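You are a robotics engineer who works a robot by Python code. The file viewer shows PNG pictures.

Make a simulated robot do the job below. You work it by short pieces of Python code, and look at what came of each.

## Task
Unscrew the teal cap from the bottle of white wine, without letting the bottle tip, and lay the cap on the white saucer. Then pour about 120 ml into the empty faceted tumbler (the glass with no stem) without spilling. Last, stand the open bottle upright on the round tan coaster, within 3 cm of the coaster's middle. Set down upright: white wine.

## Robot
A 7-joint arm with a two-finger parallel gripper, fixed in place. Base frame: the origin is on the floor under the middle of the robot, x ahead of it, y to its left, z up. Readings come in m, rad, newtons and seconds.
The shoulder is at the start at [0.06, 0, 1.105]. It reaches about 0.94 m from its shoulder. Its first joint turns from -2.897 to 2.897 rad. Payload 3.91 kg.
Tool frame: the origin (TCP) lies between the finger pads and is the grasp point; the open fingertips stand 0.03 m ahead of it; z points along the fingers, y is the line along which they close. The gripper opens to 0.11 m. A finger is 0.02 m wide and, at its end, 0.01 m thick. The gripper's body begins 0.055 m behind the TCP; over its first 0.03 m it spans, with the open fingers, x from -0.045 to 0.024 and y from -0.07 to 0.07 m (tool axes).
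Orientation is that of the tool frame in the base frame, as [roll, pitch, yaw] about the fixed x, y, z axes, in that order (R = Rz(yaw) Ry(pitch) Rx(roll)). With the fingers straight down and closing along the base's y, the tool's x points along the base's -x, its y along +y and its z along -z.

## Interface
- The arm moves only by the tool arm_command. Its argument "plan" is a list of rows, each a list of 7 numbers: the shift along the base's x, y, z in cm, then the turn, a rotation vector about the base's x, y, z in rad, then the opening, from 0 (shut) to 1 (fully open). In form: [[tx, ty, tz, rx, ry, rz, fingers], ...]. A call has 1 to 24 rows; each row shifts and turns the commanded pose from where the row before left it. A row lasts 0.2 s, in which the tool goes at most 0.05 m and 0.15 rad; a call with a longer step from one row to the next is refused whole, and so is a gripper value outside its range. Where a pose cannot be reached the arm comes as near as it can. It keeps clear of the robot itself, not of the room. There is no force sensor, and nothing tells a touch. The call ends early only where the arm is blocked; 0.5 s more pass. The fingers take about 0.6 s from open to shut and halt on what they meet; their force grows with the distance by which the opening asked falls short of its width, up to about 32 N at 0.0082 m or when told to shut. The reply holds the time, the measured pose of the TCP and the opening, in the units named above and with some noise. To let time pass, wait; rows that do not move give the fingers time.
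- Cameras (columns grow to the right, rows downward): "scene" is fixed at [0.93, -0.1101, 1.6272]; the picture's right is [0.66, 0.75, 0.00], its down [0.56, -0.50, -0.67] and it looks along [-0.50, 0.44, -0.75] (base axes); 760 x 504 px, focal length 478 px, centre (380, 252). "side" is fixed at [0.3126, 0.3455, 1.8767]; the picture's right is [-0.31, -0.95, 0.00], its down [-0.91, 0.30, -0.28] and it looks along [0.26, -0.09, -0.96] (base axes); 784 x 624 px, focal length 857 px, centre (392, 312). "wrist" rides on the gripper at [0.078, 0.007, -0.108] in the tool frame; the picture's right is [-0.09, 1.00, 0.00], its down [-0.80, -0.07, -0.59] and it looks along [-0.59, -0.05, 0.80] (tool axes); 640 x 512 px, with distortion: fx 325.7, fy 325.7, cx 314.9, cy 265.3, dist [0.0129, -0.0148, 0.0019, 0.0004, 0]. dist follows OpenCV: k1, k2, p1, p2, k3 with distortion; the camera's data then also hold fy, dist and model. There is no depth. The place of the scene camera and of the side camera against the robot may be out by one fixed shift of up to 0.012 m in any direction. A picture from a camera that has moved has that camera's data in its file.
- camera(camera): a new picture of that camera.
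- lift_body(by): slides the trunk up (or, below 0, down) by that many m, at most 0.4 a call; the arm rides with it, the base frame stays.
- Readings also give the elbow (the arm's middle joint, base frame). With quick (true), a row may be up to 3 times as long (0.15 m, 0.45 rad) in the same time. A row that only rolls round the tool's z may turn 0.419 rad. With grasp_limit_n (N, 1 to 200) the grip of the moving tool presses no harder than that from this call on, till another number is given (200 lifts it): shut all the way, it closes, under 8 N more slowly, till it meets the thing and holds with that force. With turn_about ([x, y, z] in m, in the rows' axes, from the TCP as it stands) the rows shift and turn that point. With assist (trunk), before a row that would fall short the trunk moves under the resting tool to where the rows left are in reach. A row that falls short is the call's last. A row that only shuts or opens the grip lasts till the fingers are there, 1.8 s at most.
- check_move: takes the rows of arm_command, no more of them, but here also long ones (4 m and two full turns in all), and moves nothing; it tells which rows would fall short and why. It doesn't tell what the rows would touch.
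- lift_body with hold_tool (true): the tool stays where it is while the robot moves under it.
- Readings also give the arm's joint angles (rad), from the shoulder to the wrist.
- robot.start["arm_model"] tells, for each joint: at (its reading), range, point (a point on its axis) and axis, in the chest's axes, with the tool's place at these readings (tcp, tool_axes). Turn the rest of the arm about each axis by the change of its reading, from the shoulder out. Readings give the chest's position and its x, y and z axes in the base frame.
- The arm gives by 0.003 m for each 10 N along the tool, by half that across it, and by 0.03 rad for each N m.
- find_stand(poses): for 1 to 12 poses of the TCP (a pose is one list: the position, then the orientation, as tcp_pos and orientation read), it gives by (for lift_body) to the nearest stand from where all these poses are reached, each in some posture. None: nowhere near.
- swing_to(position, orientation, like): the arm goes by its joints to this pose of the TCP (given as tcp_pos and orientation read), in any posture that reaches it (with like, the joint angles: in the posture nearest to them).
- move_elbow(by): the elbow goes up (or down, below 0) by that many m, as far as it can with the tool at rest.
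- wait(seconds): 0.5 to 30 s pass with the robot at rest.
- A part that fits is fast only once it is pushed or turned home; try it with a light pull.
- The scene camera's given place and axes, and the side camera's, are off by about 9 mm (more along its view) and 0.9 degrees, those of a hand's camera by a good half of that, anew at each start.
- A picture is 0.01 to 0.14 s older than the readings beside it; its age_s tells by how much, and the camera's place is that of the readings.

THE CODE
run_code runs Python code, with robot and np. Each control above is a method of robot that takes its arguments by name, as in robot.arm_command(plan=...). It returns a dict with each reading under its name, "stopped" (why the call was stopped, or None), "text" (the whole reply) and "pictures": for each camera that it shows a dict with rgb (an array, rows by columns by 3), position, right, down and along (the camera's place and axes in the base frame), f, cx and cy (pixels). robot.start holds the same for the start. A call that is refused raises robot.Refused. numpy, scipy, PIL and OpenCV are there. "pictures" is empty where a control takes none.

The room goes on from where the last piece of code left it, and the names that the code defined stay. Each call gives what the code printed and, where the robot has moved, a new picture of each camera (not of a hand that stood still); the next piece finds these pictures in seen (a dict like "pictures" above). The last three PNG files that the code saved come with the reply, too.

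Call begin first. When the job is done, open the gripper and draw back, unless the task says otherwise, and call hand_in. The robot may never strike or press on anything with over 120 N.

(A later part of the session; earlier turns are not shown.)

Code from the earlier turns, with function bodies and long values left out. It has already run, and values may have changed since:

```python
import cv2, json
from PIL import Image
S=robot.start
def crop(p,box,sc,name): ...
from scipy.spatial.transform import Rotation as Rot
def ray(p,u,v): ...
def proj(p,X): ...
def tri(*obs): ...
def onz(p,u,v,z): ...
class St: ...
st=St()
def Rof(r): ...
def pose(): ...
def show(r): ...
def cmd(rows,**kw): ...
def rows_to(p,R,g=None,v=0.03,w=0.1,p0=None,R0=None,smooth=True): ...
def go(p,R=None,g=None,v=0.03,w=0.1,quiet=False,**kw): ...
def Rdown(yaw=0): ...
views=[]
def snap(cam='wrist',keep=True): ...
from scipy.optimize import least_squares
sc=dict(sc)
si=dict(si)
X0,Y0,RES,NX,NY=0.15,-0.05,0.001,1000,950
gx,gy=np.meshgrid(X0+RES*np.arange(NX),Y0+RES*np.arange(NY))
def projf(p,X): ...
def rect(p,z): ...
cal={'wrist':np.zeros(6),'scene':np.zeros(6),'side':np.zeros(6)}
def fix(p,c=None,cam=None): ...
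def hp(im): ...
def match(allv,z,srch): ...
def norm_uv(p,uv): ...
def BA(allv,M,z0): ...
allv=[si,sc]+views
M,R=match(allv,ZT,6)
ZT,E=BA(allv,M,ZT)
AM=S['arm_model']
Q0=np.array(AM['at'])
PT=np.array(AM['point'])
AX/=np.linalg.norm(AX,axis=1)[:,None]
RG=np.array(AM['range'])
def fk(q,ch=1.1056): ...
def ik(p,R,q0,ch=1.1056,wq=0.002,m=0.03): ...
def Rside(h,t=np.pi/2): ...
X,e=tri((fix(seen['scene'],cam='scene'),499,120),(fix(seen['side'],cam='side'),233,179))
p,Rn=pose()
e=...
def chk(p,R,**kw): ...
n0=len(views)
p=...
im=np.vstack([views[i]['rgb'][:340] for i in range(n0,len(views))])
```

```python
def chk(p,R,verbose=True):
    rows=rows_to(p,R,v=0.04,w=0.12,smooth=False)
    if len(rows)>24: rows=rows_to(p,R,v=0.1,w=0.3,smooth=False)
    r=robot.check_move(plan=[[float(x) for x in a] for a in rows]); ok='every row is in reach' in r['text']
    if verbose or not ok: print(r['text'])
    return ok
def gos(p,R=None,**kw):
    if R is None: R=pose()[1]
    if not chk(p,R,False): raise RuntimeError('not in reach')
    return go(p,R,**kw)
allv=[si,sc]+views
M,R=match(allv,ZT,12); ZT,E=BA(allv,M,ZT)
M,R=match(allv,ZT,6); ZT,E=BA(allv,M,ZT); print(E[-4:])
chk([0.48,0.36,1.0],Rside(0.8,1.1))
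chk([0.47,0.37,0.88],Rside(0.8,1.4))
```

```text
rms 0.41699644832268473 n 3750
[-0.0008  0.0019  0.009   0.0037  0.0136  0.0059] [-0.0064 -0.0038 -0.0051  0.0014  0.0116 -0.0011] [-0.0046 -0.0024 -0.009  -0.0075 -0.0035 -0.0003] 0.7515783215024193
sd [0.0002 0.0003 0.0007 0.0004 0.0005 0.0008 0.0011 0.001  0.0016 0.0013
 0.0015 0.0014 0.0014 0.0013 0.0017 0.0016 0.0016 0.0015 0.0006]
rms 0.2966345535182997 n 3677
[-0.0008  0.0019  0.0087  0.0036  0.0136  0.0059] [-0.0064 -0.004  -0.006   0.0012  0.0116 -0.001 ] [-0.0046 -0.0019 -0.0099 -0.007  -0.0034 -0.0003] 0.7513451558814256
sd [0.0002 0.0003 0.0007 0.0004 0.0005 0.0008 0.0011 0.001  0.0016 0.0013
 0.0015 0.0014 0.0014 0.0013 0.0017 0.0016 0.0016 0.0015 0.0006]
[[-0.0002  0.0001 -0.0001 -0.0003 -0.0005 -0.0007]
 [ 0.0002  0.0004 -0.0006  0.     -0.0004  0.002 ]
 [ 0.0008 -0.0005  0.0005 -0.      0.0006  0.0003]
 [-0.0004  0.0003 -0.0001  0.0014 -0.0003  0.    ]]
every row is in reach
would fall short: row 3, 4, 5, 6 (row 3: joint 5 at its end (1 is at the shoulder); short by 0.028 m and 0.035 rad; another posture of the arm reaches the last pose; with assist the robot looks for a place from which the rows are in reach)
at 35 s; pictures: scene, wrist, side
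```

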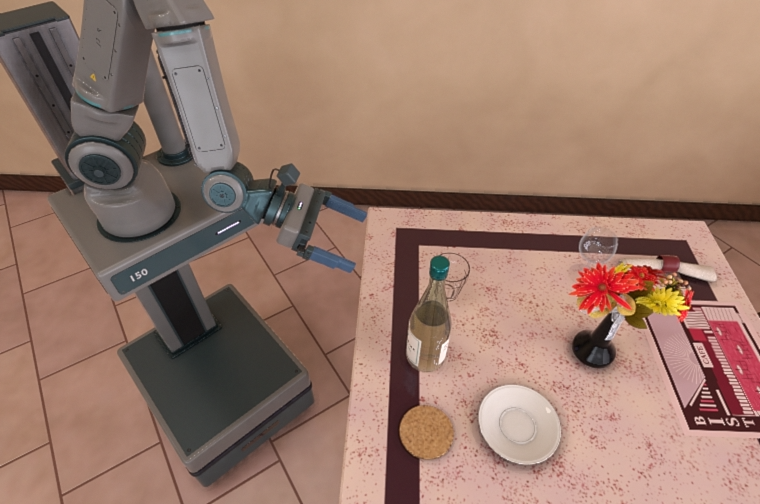

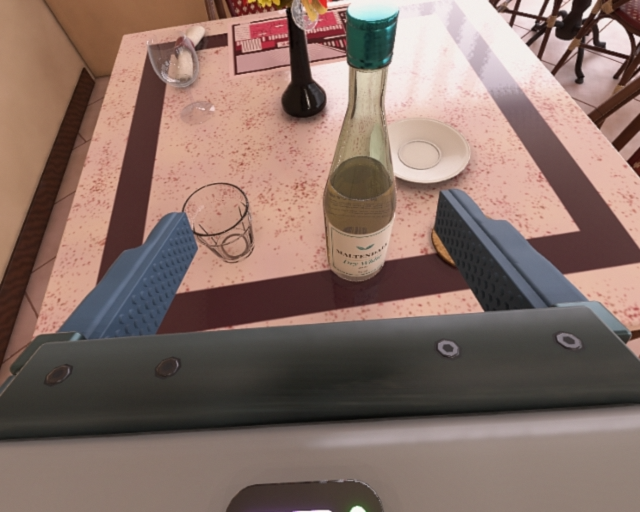

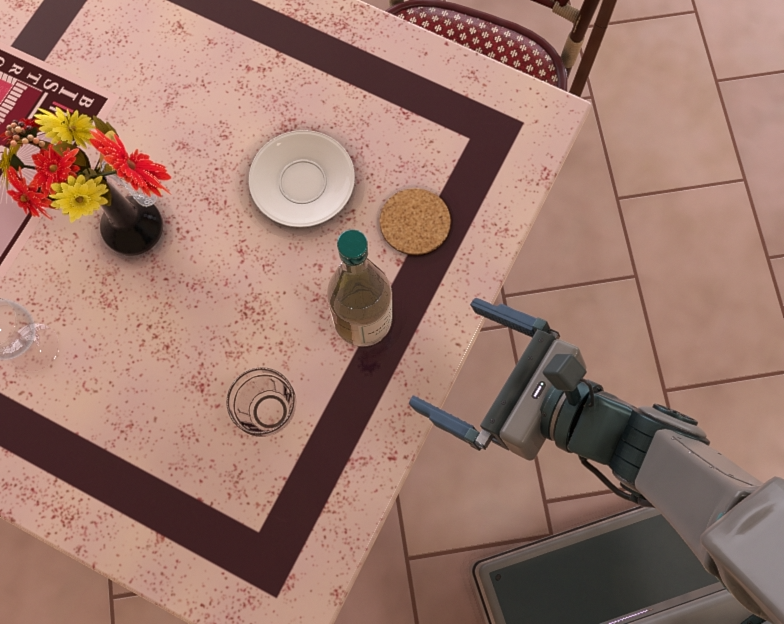

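```python
n0=len(views)
r=gos([0.48,0.35,1.0],Rside(0.9,1.0)); robot.wait(seconds=0.5); v=snap()
for p,h,t in [([0.48,0.35,0.88],1.0,1.2),([0.48,0.34,0.84],1.1,1.45)]:
    if chk(p,Rside(h,t)):
        r=go(p,Rside(h,t)); robot.wait(seconds=0.5); v=snap()
im=np.vstack([views[i]['rgb'][:340] for i in range(n0,len(views))])
Image.fromarray(im).save('a.png')
```

```text
t 36.8 p [0.4805, 0.3491, 0.9995] o [3.137, -1.003, 0.909] w 0.1102 q [-1.052, 0.56, -0.525, 2.265, 2.553, 0.775, 0.517] stopped None
every row is in reach
t 39.2 p [0.4798, 0.3512, 0.8793] o [-3.129, -1.204, 0.986] w 0.1102 q [-0.942, 1.005, -0.435, 2.201, 2.735, 1.349, 0.354] stopped None
every row is in reach
t 41.4 p [0.4792, 0.3395, 0.8411] o [3.133, -1.449, 1.113] w 0.1102 q [-0.761, 1.216, -0.316, 2.08, 2.667, 1.705, 0.201] stopped None
at 42 s; pictures: scene, wrist, side, a.png
```

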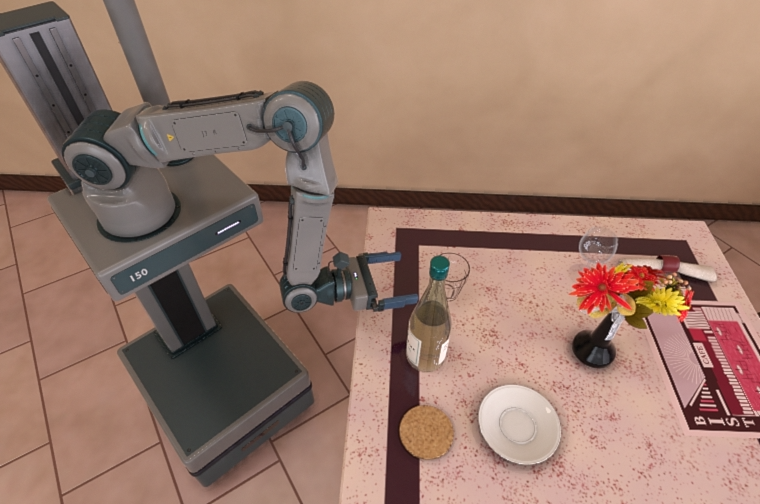

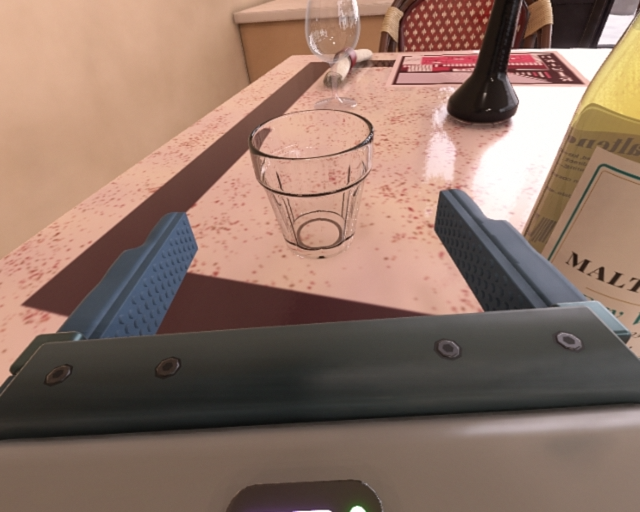

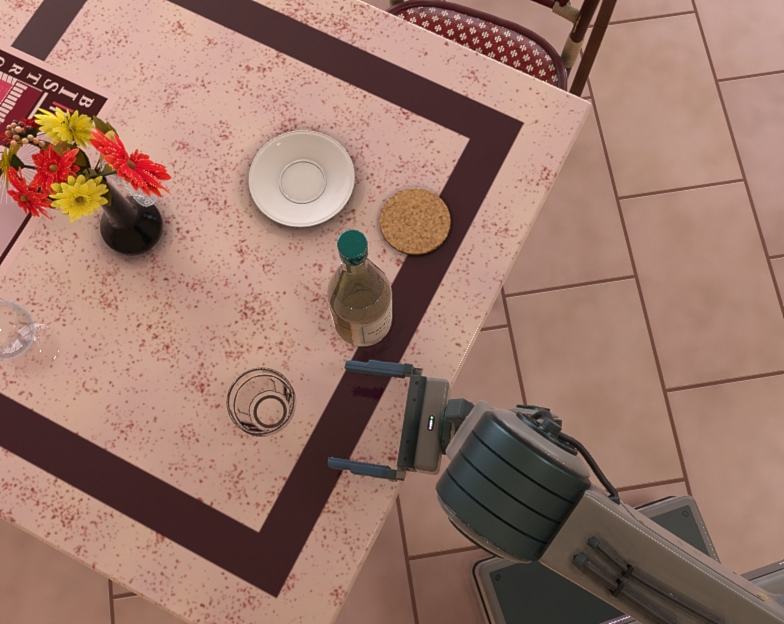

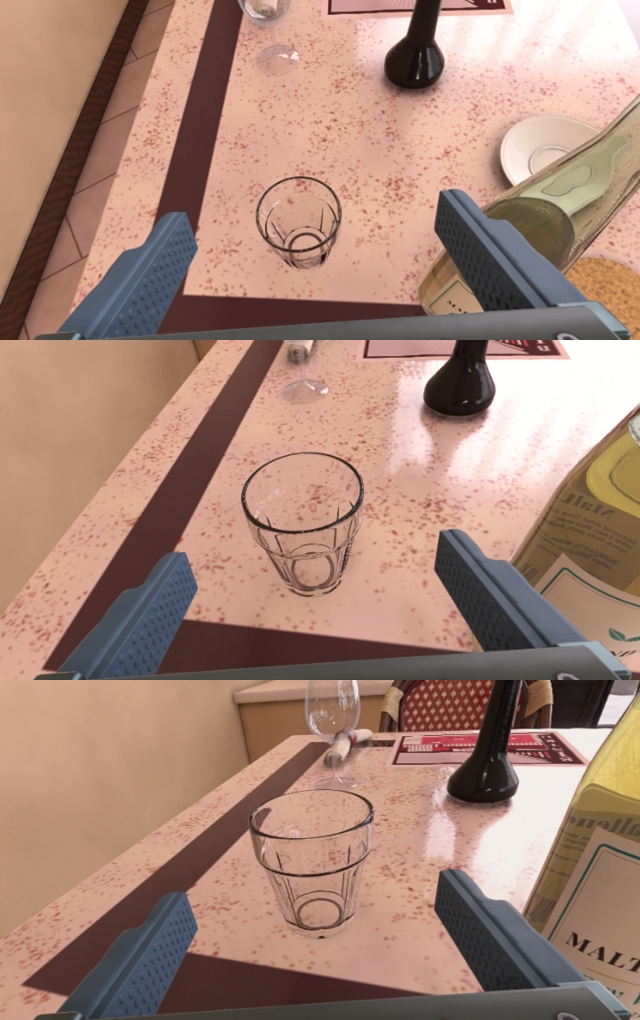

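```python
from scipy.ndimage import map_coordinates
from scipy.optimize import minimize
TH=np.linspace(0,2*np.pi,120,endpoint=False)
def circ(c,z,r): return np.stack([c[0]+r*np.cos(TH),c[1]+r*np.sin(TH),np.full(len(TH),z)],1)
def samp(im,uv): return map_coordinates(im,[uv[:,1],uv[:,0]],order=1,mode='nearest')
def dark(p,s):
    g=p['rgb'][...,0].astype(np.float32); return cv2.GaussianBlur(g,(0,0),s)-cv2.GaussianBlur(g,(0,0),5)
FV=[fix(p) for p in views]
use=[1,3,4,5,6,7,10,13,14,15]
x=np.array([0.539,0.447,0.84,0.041])
for s in (2.5,1.5,0.8):
    D={i:dark(FV[i],s) for i in use}
    x=minimize(lambda x:sum(samp(D[i],projf(FV[i],circ(x,x[2],x[3]))).mean() for i in use),x,method='Nelder-Mead',options=dict(initial_simplex=x+np.r_[np.zeros((1,4)),np.eye(4)*0.002],xatol=1e-5)).x; print(x)
TC=x[:2];TZ=x[2];TR=x[3]
def overlay(p,curves,box,scl,name=None):
    im=cv2.resize(p['rgb'][box[1]:box[3],box[0]:box[2]],None,fx=scl,fy=scl,interpolation=cv2.INTER_CUBIC)
    for k,C in enumerate(curves):
        uv=(projf(p,C)-box[:2]+0.5)*scl-0.5
        for u,v in uv[::2 if len(uv)>30 else 1]:
            if abs(u)<1e4 and abs(v)<1e4: cv2.circle(im,(int(round(u)),int(round(v))),1,[(0,255,0),(0,0,255),(0,255,255),(255,255,0),(255,0,255)][k%5],-1)
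    if name: Image.fromarray(im).save(name)
    return im
def vrect(p,c,z0,z1,hw,res=0.00015,grid=0.01):
    d=np.array(c[:2])-p['position'][:2]; d/=np.linalg.norm(d); e=np.array([d[1],-d[0]])
    s,z=np.meshgrid(np.arange(-hw,hw,res),np.arange(z1,z0,-res))
    uv=projf(p,np.stack([c[0]+e[0]*s.ravel(),c[1]+e[1]*s.ravel(),z.ravel()],1)).reshape(*s.shape,2).astype(np.float32)
    im=cv2.remap(p['rgb'],uv[...,0],uv[...,1],cv2.INTER_CUBIC)
    for zz in np.arange(np.ceil((z0-ZT)/grid)*grid,z1-ZT,grid):
        y=int((z1-zz-ZT)/res); cv2.putText(im,'%d'%round(zz*1000),(2,y+4),0,0.4,(0,0,255),1)
        for ss in np.arange(-np.floor(hw/grid)*grid,hw,grid): cv2.circle(im,(int((ss+hw)/res),y),1,(0,0,255),-1)
    return im
overlay(FV[15],[circ(TC,TZ,TR)],(235,95,390,270),6,'a.png')
overlay(FV[14],[circ(TC,TZ,TR)],(225,100,380,270),6,'b.png')
# cap top
def teal(p):
    a=p['rgb'].astype(np.float32); return np.clip(((a[...,1]+a[...,2])/2-a[...,0])/(a[...,1]+20),-0.1,0.3)
from scipy.spatial import ConvexHull
def capres(x,obs):
    out=[]
    for p,pts in obs:
        uv=projf(p,np.r_[circ(x,x[2],x[3]),circ(x,x[4],x[3])]); eq=ConvexHull(uv).equations
        out.append((pts@eq[:,:2].T+eq[:,2]).max(1))
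    return np.concatenate(out)
def capobs(p,guess):
    m=(teal(p)>0.1).astype(np.uint8); m=cv2.morphologyEx(m,cv2.MORPH_CLOSE,np.ones((3,3))); n,lab=cv2.connectedComponents(m); u,v=projf(p,guess)[0]
    l=lab[int(v),int(u)]; c=max(cv2.findContours((lab==l).astype(np.uint8),cv2.RETR_EXTERNAL,cv2.CHAIN_APPROX_NONE)[0],key=len)[:,0].astype(float); return p,c
obs=[capobs(FV[i],[0.623,0.293,1.04]) for i in (1,2,3,4,6,7,8,9,10)]
s=least_squares(capres,[0.623,0.293,1.047,0.015,1.02],args=(obs,),loss='soft_l1',x_scale=0.001); print('cap',s.x,np.std(s.fun)); CAP=s.x
Image.fromarray(vrect(FV[12],CAP,ZT-0.03,1.07,0.06,res=0.0003)).save('c.png')
```

```text
[0.5367 0.4524 0.8398 0.0403]
[0.5366 0.4522 0.8401 0.0404]
[0.5365 0.452  0.8404 0.0404]
cap [0.622  0.2968 1.0489 0.0147 1.0241] 1.546822160754995
at 42 s; pictures: a.png, b.png, c.png
```

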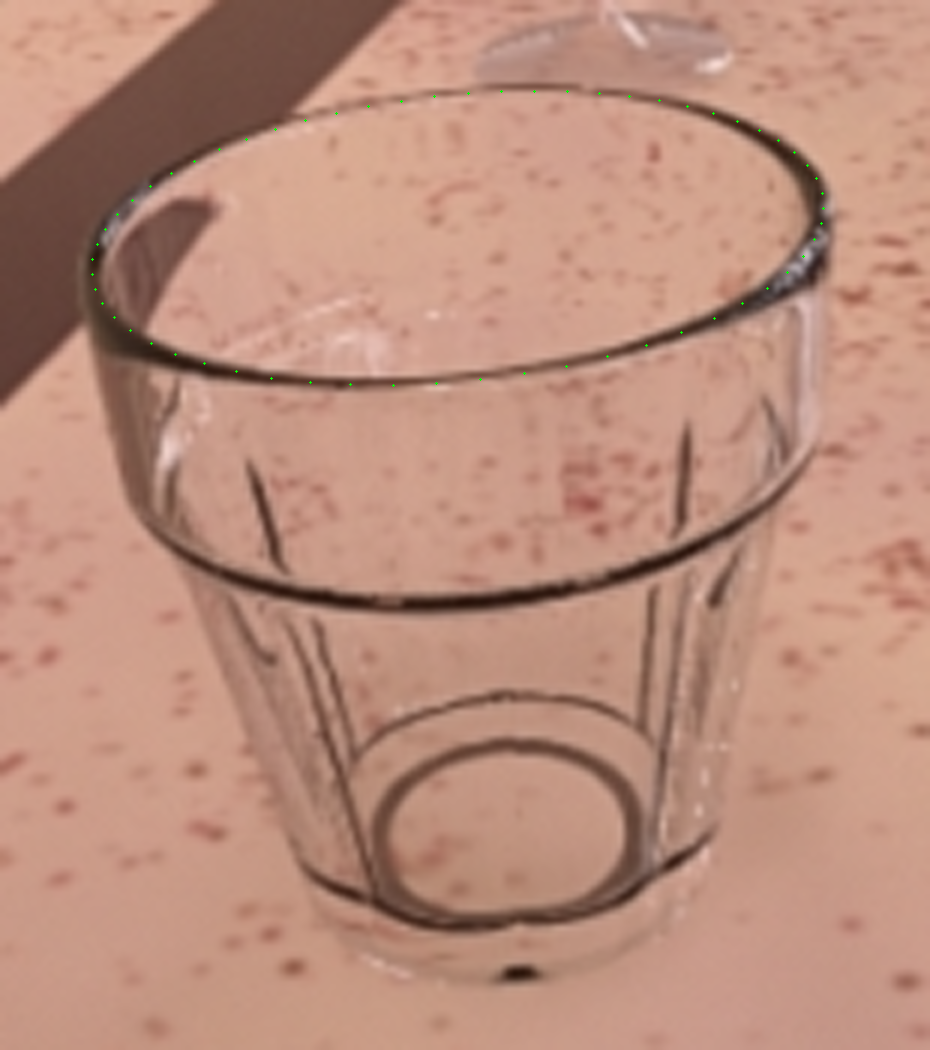

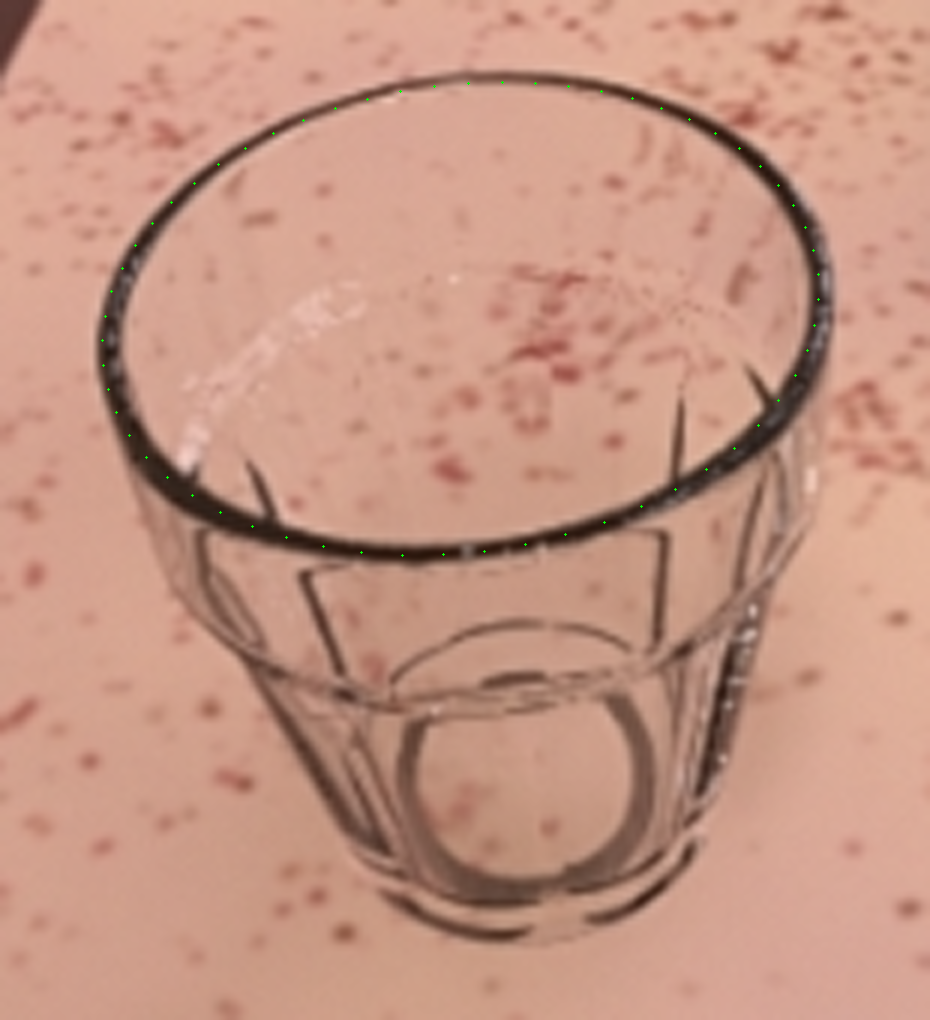

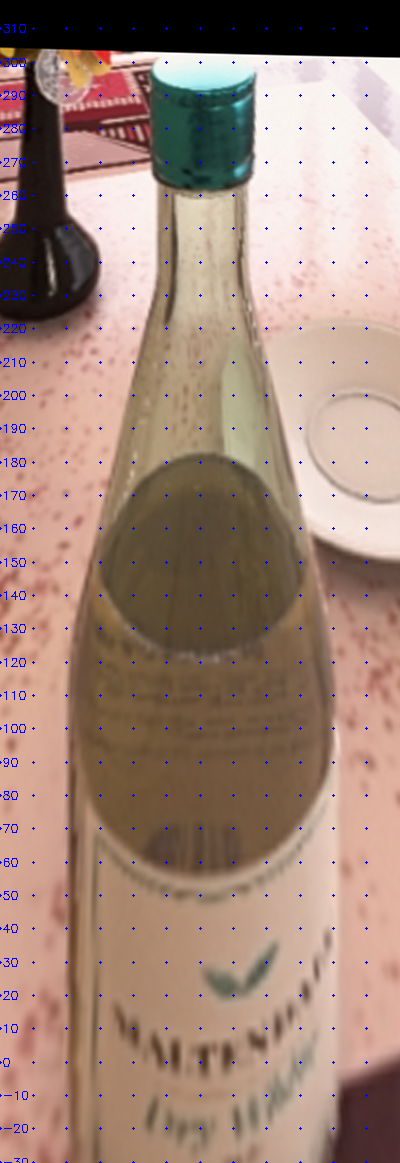

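```python
r=gos([0.47,0.34,1.0],Rside(0.95,1.0))
r=gos([0.49,0.34,1.22],Rside(0.9,1.0))
q,e=ik(np.array([0.55,0.32,1.24]),Rdown(-1.9),np.array([-0.5,0.6,0,1.0,0,1.5,2.4])); print(q,e)
r=robot.swing_to(position=[0.55,0.32,1.24],orientation=[float(a) for a in Rdown(-1.9).as_euler('xyz')],like=[float(a) for a in q]); st.last=r; show(r)
```

```text
t 44.2 p [0.4706, 0.3408, 0.9992] o [3.139, -0.997, 0.951] w 0.1102 q [-0.923, 0.515, -0.4, 2.299, 2.515, 0.768, 0.44] stopped None
t 46.9 p [0.4883, 0.3393, 1.2209] o [3.139, -0.997, 0.903] w 0.1102 q [-0.803, 0.068, -0.25, 2.051, 1.4, 0.302, 1.569] stopped None
[-0.5734  0.5656  0.0106  1.003  -0.0059  1.5733  2.4824] 2.204626844372937e-06
t 49.2 p [0.5502, 0.3193, 1.2401] o [-3.14, 0.0, 1.239] w 0.1102 q [-0.583, 0.565, -0.009, 1.004, 0.007, 1.574, 2.477] stopped None
at 49 s; pictures: scene, wrist, side
```

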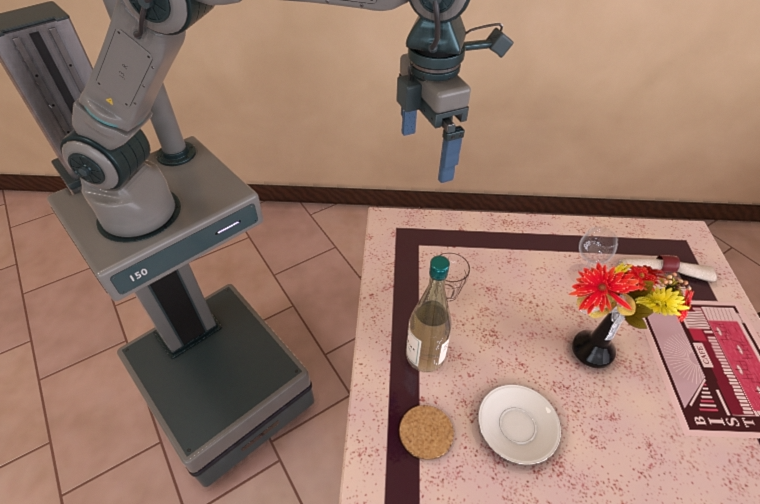

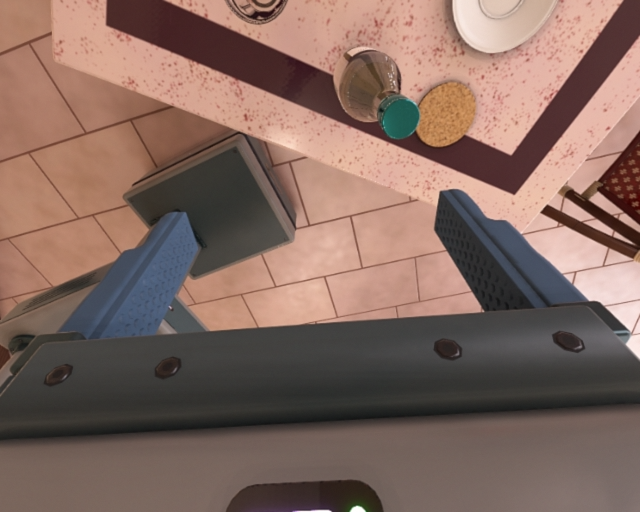

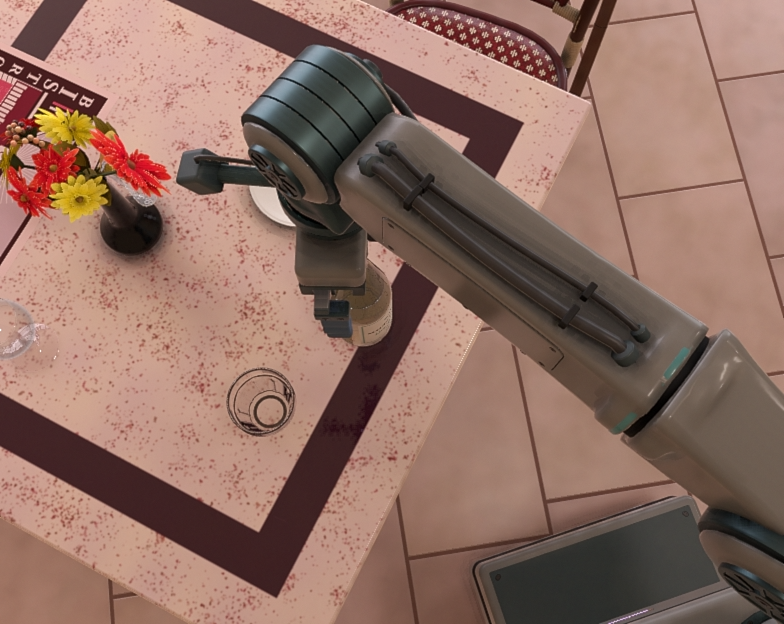

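```python
def avgpose(n=6):
    Ps=[];Rs=[]
    for i in range(n):
        r=robot.camera(camera='scene'); Ps.append(r['tcp_pos']); Rs.append(r['orientation'])
    st.last=r
    return np.mean(Ps,0),Rot.from_euler('xyz',Rs).mean(),np.std(Ps,0)
n0=len(views)
r=gos([0.622,0.297,1.095],Rdown(-1.9)); print(avgpose()[::2])
r=cmd([[0]*6+[1]]*2); print(avgpose()[::2])
r=cmd([[0]*6+[1]]*2); print(avgpose()[::2])
v=snap()
for k in range(3):
    r=cmd([[0,0,0,0,0,np.pi/2/6,1]]*6); robot.wait(seconds=0.5); a=avgpose(); print(a[0],a[1].as_euler('xyz'),r['joint angles']); v=snap()
obs=[capobs(fix(p),[0.622,0.297,1.04]) for p in views[n0:]]
s=least_squares(capres,CAP,args=(obs,),loss='soft_l1',x_scale=0.001); print('cap',s.x,np.std(s.fun)); CAP2=s.x
ims=[overlay(o[0],[circ(CAP2,CAP2[2],CAP2[3]),circ(CAP2,CAP2[4],CAP2[3])],(260,100,380,240),4) for o in obs]
Image.fromarray(np.vstack([np.hstack(ims[:2]),np.hstack(ims[2:])])).save('a.png')
```

```text
t 51.5 p [0.6226, 0.2977, 1.0948] o [-3.14, 0.0, 1.24] w 0.1102 q [-0.483, 0.757, 0.007, 1.079, -0.002, 1.307, 2.388] stopped None
Traceback (most recent call last):
  File "code12", line 9, in <module>
    r=gos([0.622,0.297,1.095],Rdown(-1.9)); print(avgpose()[::2])
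                                                  ~~~~~~~^^
  File "code12", line 5, in avgpose
    r=robot.camera(camera='scene'); Ps.append(r['tcp_pos']); Rs.append(r['orientation'])
                                              ~^^^^^^^^^^^
KeyError: 'tcp_pos'
at 52 s; pictures: scene, wrist, side
```

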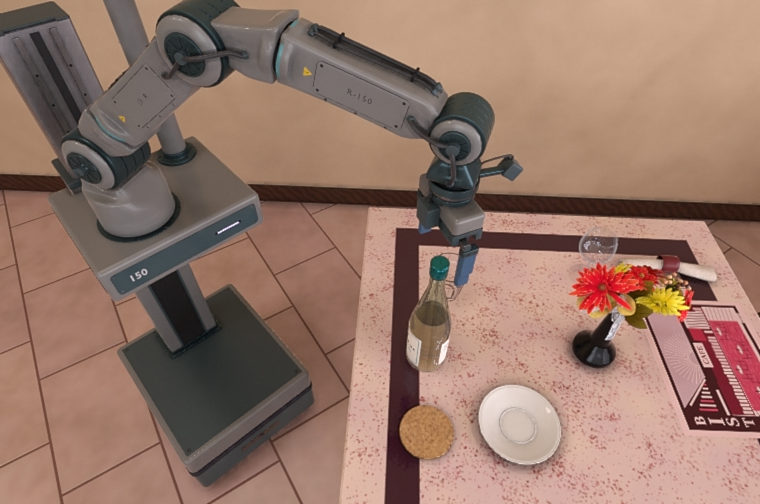

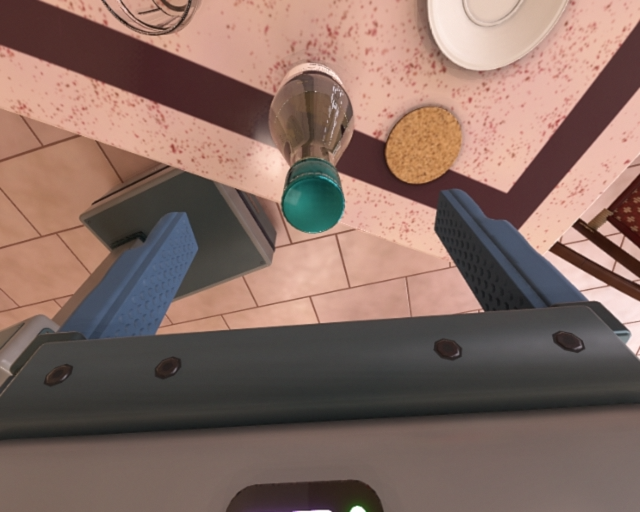

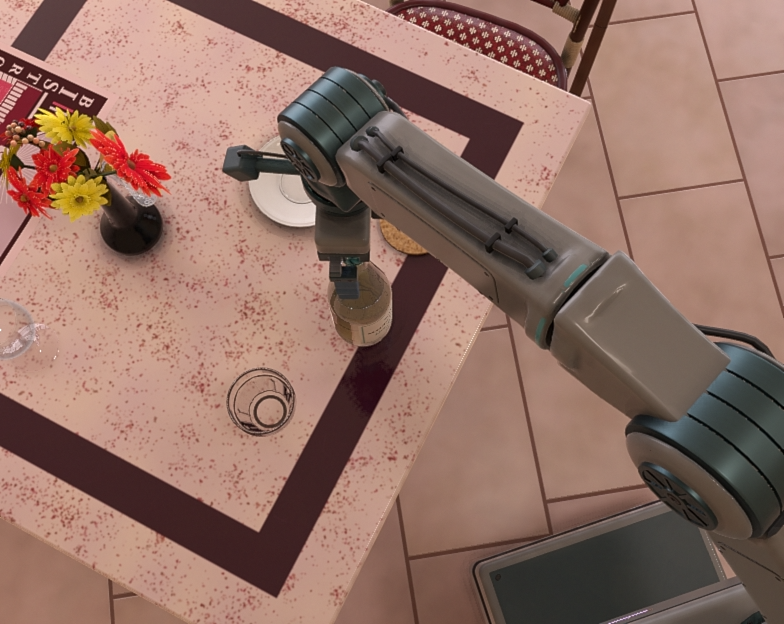

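```python
def avgpose(n=4):
    Ps=[];Rs=[]
    for i in range(n):
        r=robot.wait(seconds=0.5); Ps.append(r['tcp_pos']); Rs.append(r['orientation'])
    st.last=dict(r); Rm=Rot.from_euler('xyz',Rs).mean(); st.last['tcp_pos']=list(np.mean(Ps,0)); st.last['orientation']=list(Rm.as_euler('xyz'))
    return np.mean(Ps,0),Rm,np.std(Ps,0)
n0=len(views)
print(avgpose()[::2])
r=cmd([[0]*6+[1]]*2); print(avgpose()[::2])
r=cmd([[0]*6+[1]]*2); print(avgpose()[::2])
v=snap()
for k in range(3):
    r=cmd([[0,0,0,0,0,np.pi/2/12,1]]*12); a=avgpose(); print(a[0],a[1].as_euler('xyz'),r['joint angles']); v=snap()
obs=[capobs(fix(p),[0.622,0.297,1.04]) for p in views[n0:]]
s=least_squares(capres,CAP,args=(obs,),loss='soft_l1',x_scale=0.001); print('cap',s.x,np.std(s.fun)); CAP2=s.x
ims=[overlay(o[0],[circ(CAP2,CAP2[2],CAP2[3]),circ(CAP2,CAP2[4],CAP2[3])],(260,120,380,260),4) for o in obs]
Image.fromarray(np.vstack([np.hstack(ims[:2]),np.hstack(ims[2:])])).save('a.png')
```

```text
(array([0.6224, 0.2975, 1.0946]), array([0., 0., 0.]))
(array([0.6224, 0.2975, 1.0946]), array([0., 0., 0.]))
(array([0.6224, 0.2975, 1.0946]), array([0., 0., 0.]))
[0.6229 0.2981 1.0946] [3.141 0.002 2.815] [-0.333, 0.771, 0.302, 1.08, -0.216, 1.316, 0.935]
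[0.6225 0.2979 1.095 ] [ 3.1412  0.001  -1.896 ] [-0.182, 0.826, 0.623, 1.08, -0.452, 1.361, -0.513]
[0.6223 0.2978 1.0943] [ 3.139   0.     -0.3298] [-0.068, 0.913, 0.913, 1.077, -0.684, 1.436, -1.967]
cap [0.6223 0.2971 1.0514 0.0146 1.027 ] 1.953337080766081
at 73 s; pictures: scene, wrist, side, a.png
```

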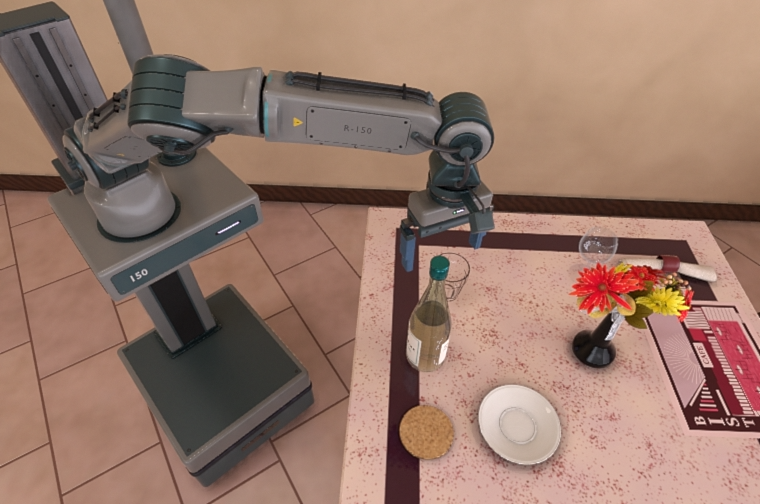

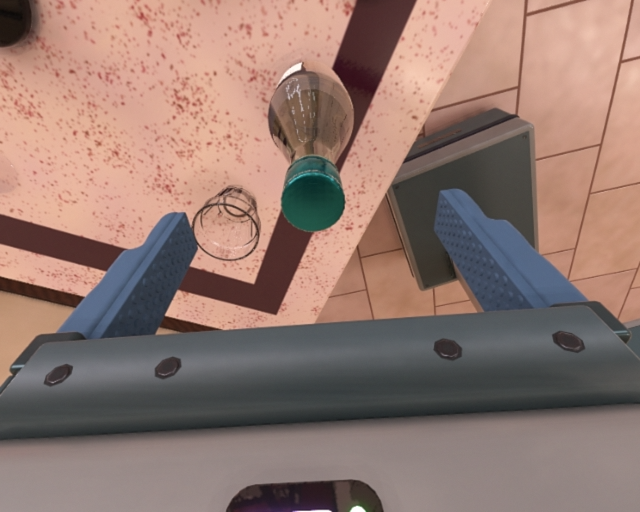

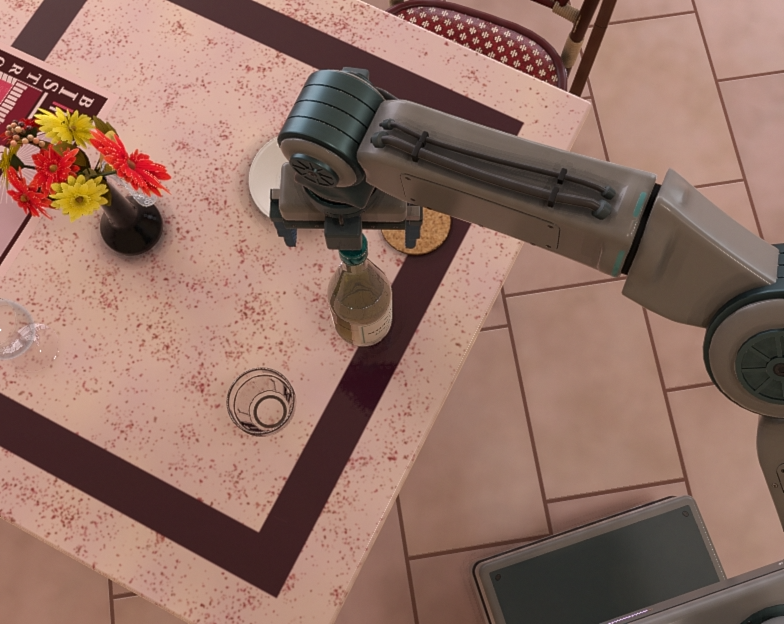

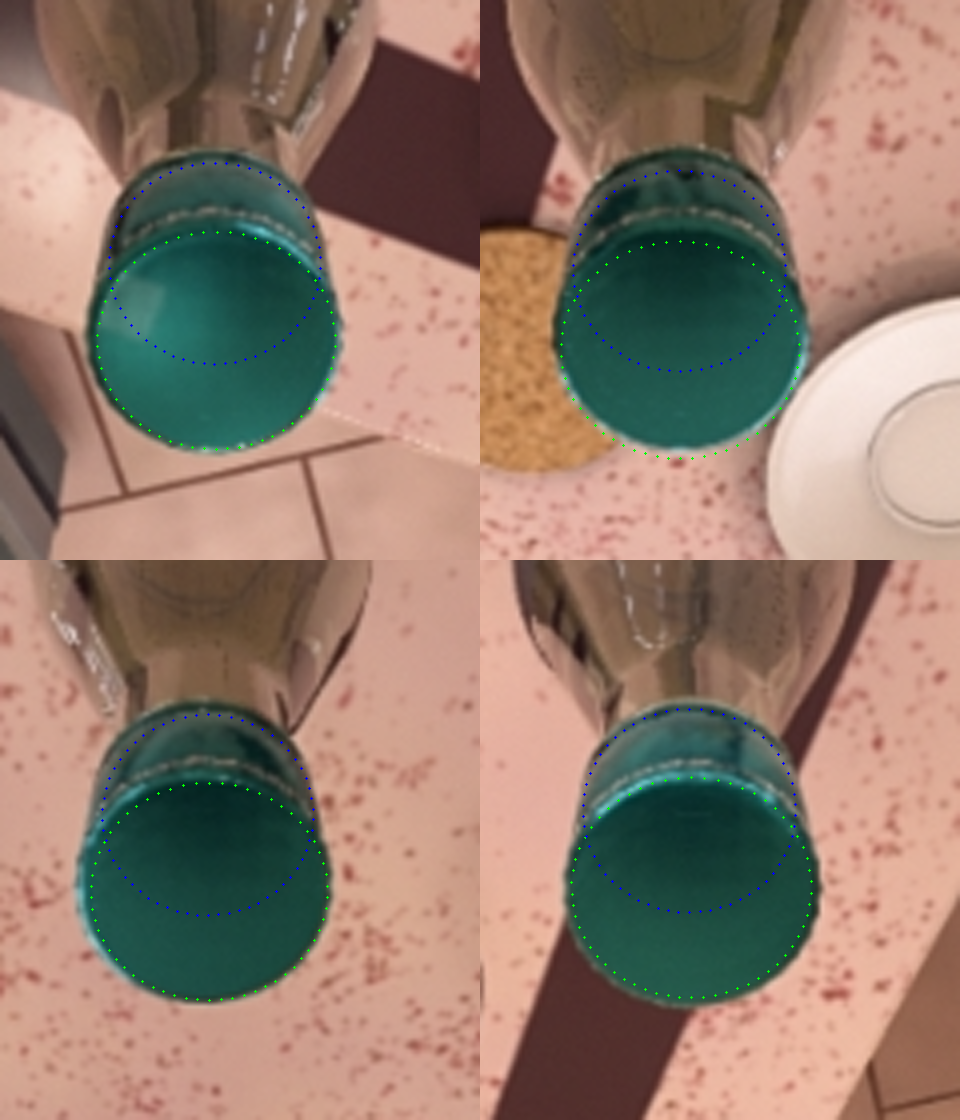

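```python
r=cmd([[0.02,-0.107,0,0,0,0,1]]+[[0,0,0,0,0,-1.5*np.pi/20,1]]*20); show(r)
r=cmd([[0,0,-1.0,0,0,0,0.6]]*5+[[0]*6+[0.6]]); show(r); st.g=0.6
ref={c:snap(c,False) for c in('scene','side','wrist')}
crop(ref['scene'],(380,180,500,390),5,'a.png')
```

```text
t 78.0 p [0.6212, 0.2977, 1.0951] o [-3.138, -0.003, 1.239] w 0.1102 q [-0.49, 0.754, -0.012, 1.084, 0.012, 1.306, 2.381] stopped None
t 79.4 p [0.6211, 0.2965, 1.0452] o [-3.141, 0.001, 1.241] w 0.0658 q [-0.496, 0.789, -0.019, 1.166, 0.014, 1.187, 2.379] stopped None
at 79 s; pictures: scene, wrist, side, a.png
```

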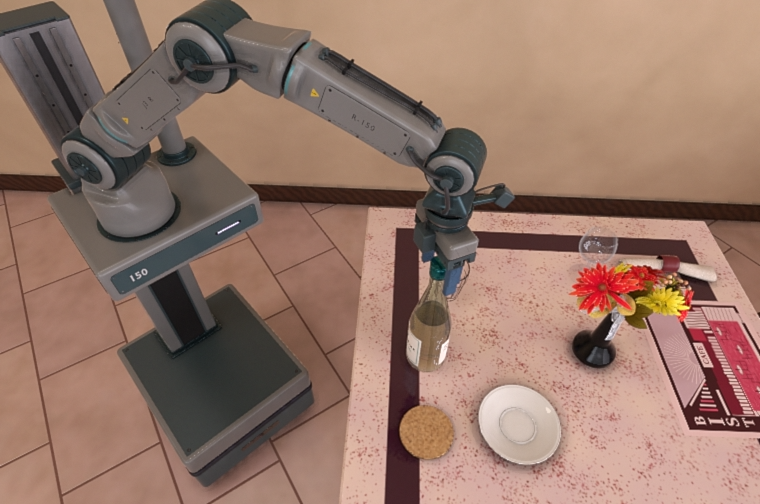

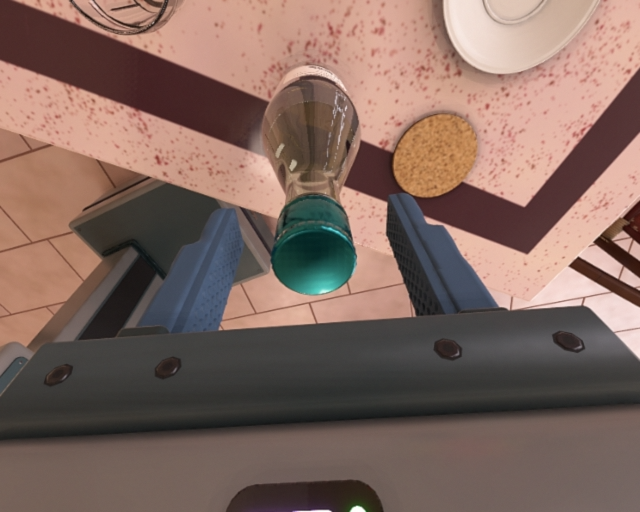

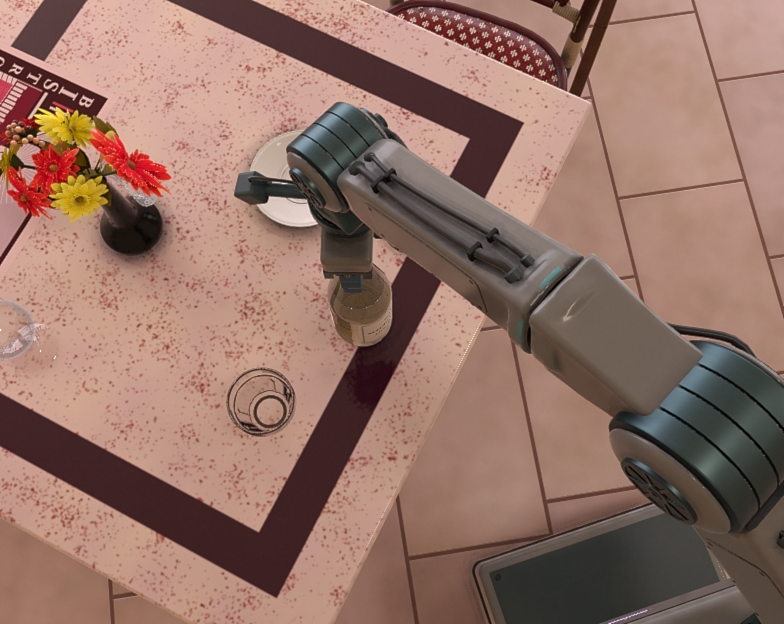

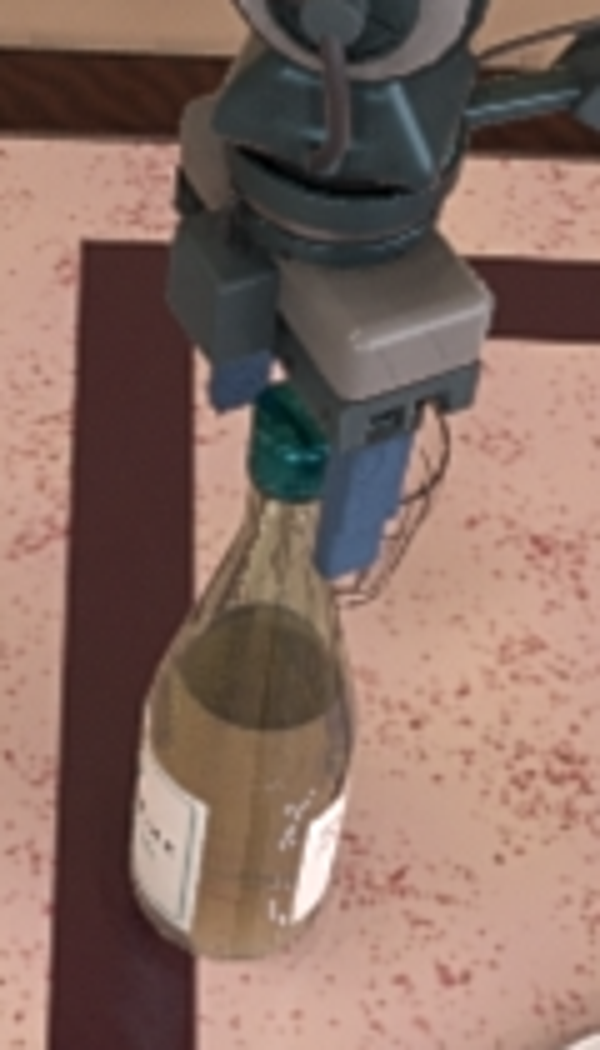

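```python
r=cmd([[0]*6+[0.4],[0]*6+[0.33]]); show(r); a=snap('wrist',False)
r=cmd([[0]*6+[0.28],[0]*6+[0.24],[0]*6+[0.18],[0]*6+[0.0],[0]*7]); show(r); st.g=0; b=snap('wrist',False)
r=cmd([[0,0,-0.175,0,0,0,0]]*4+[[0]*7]); show(r); c=snap('wrist',False)
r=robot.wait(seconds=1); show(r)
Image.fromarray(np.hstack([overlay(p,[],(240,50,390,320),3) for p in (a,b,c)])).save('a.png')
```

```text
t 80.4 p [0.6213, 0.2967, 1.0448] o [3.14, 0.001, 1.241] w 0.0368 q [-0.496, 0.791, -0.019, 1.164, 0.014, 1.187, 2.379] stopped None
t 82.0 p [0.6214, 0.2967, 1.045] o [-3.141, 0.001, 1.241] w 0.0323 q [-0.496, 0.791, -0.019, 1.162, 0.014, 1.189, 2.377] stopped None
t 83.0 p [0.6213, 0.2967, 1.0449] o [3.14, -0.001, 1.243] w 0.0323 q [-0.497, 0.794, -0.019, 1.161, 0.014, 1.187, 2.377] stopped None
t 84.0 p [0.6213, 0.2967, 1.0449] o [3.138, -0.001, 1.243] w 0.0323 q [-0.497, 0.792, -0.019, 1.162, 0.014, 1.185, 2.377] stopped None
at 84 s; pictures: scene, wrist, side, a.png
```

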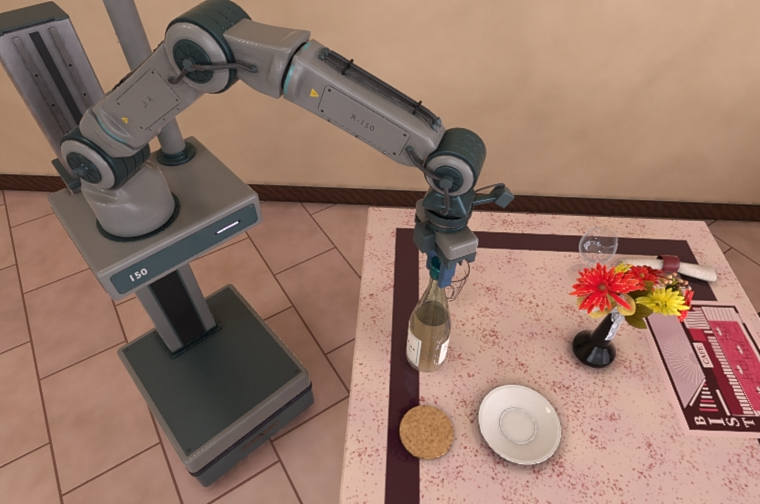

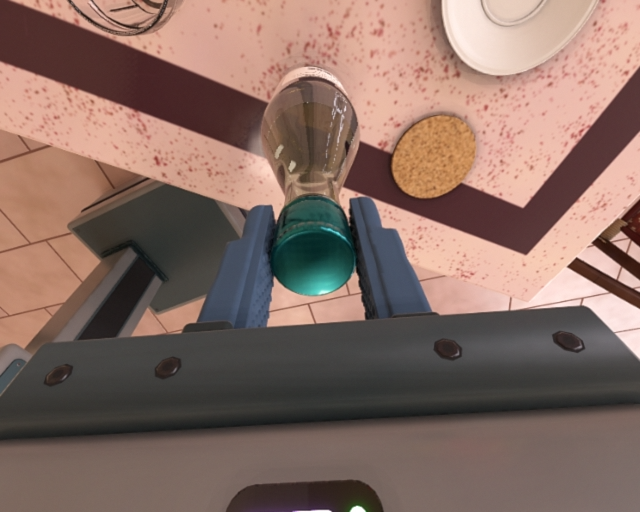

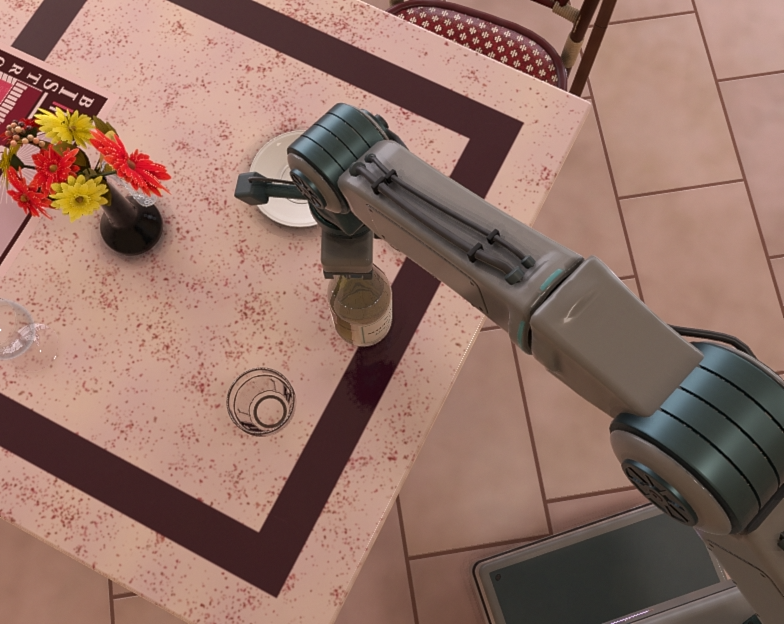

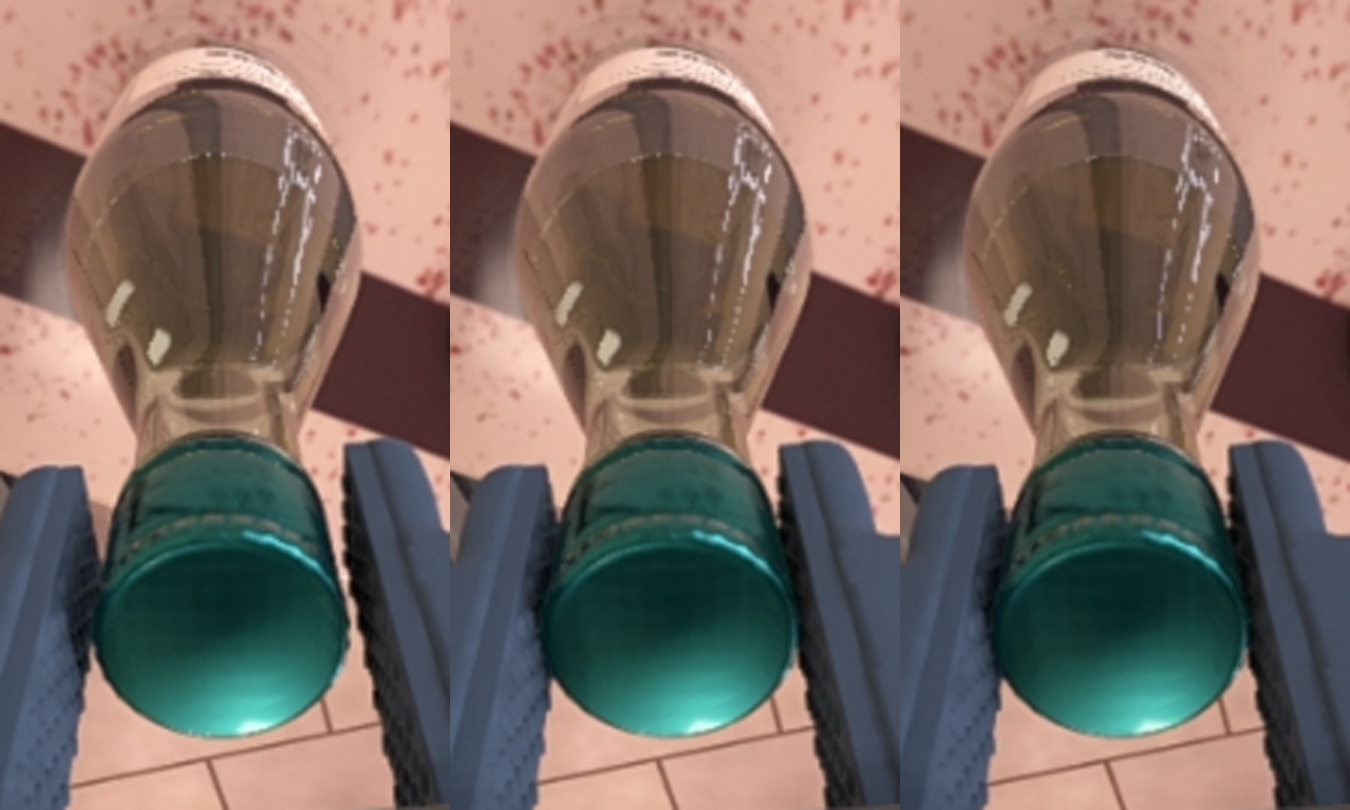

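```python
def cmpb(name='a.png'):
    now={c:snap(c,False) for c in('scene','side')}
    A=np.hstack([overlay(p,[],(395,290,465,380),6) for p in (ref['scene'],now['scene'])])
    B=np.hstack([overlay(p,[],(325,270,395,360),6) for p in (ref['side'],now['side'])])
    Image.fromarray(np.vstack([A,B])).save(name)
r=cmd([[0,0,0,0,0,0.05,0]]*8); show(r); cmpb()
```

```text
t 85.9 p [0.6219, 0.2966, 1.0437] o [3.139, -0.004, 1.632] w 0.0323 q [-0.436, 0.791, 0.093, 1.166, -0.068, 1.183, 2.037] stopped None
at 86 s; pictures: scene, wrist, side, a.png
```

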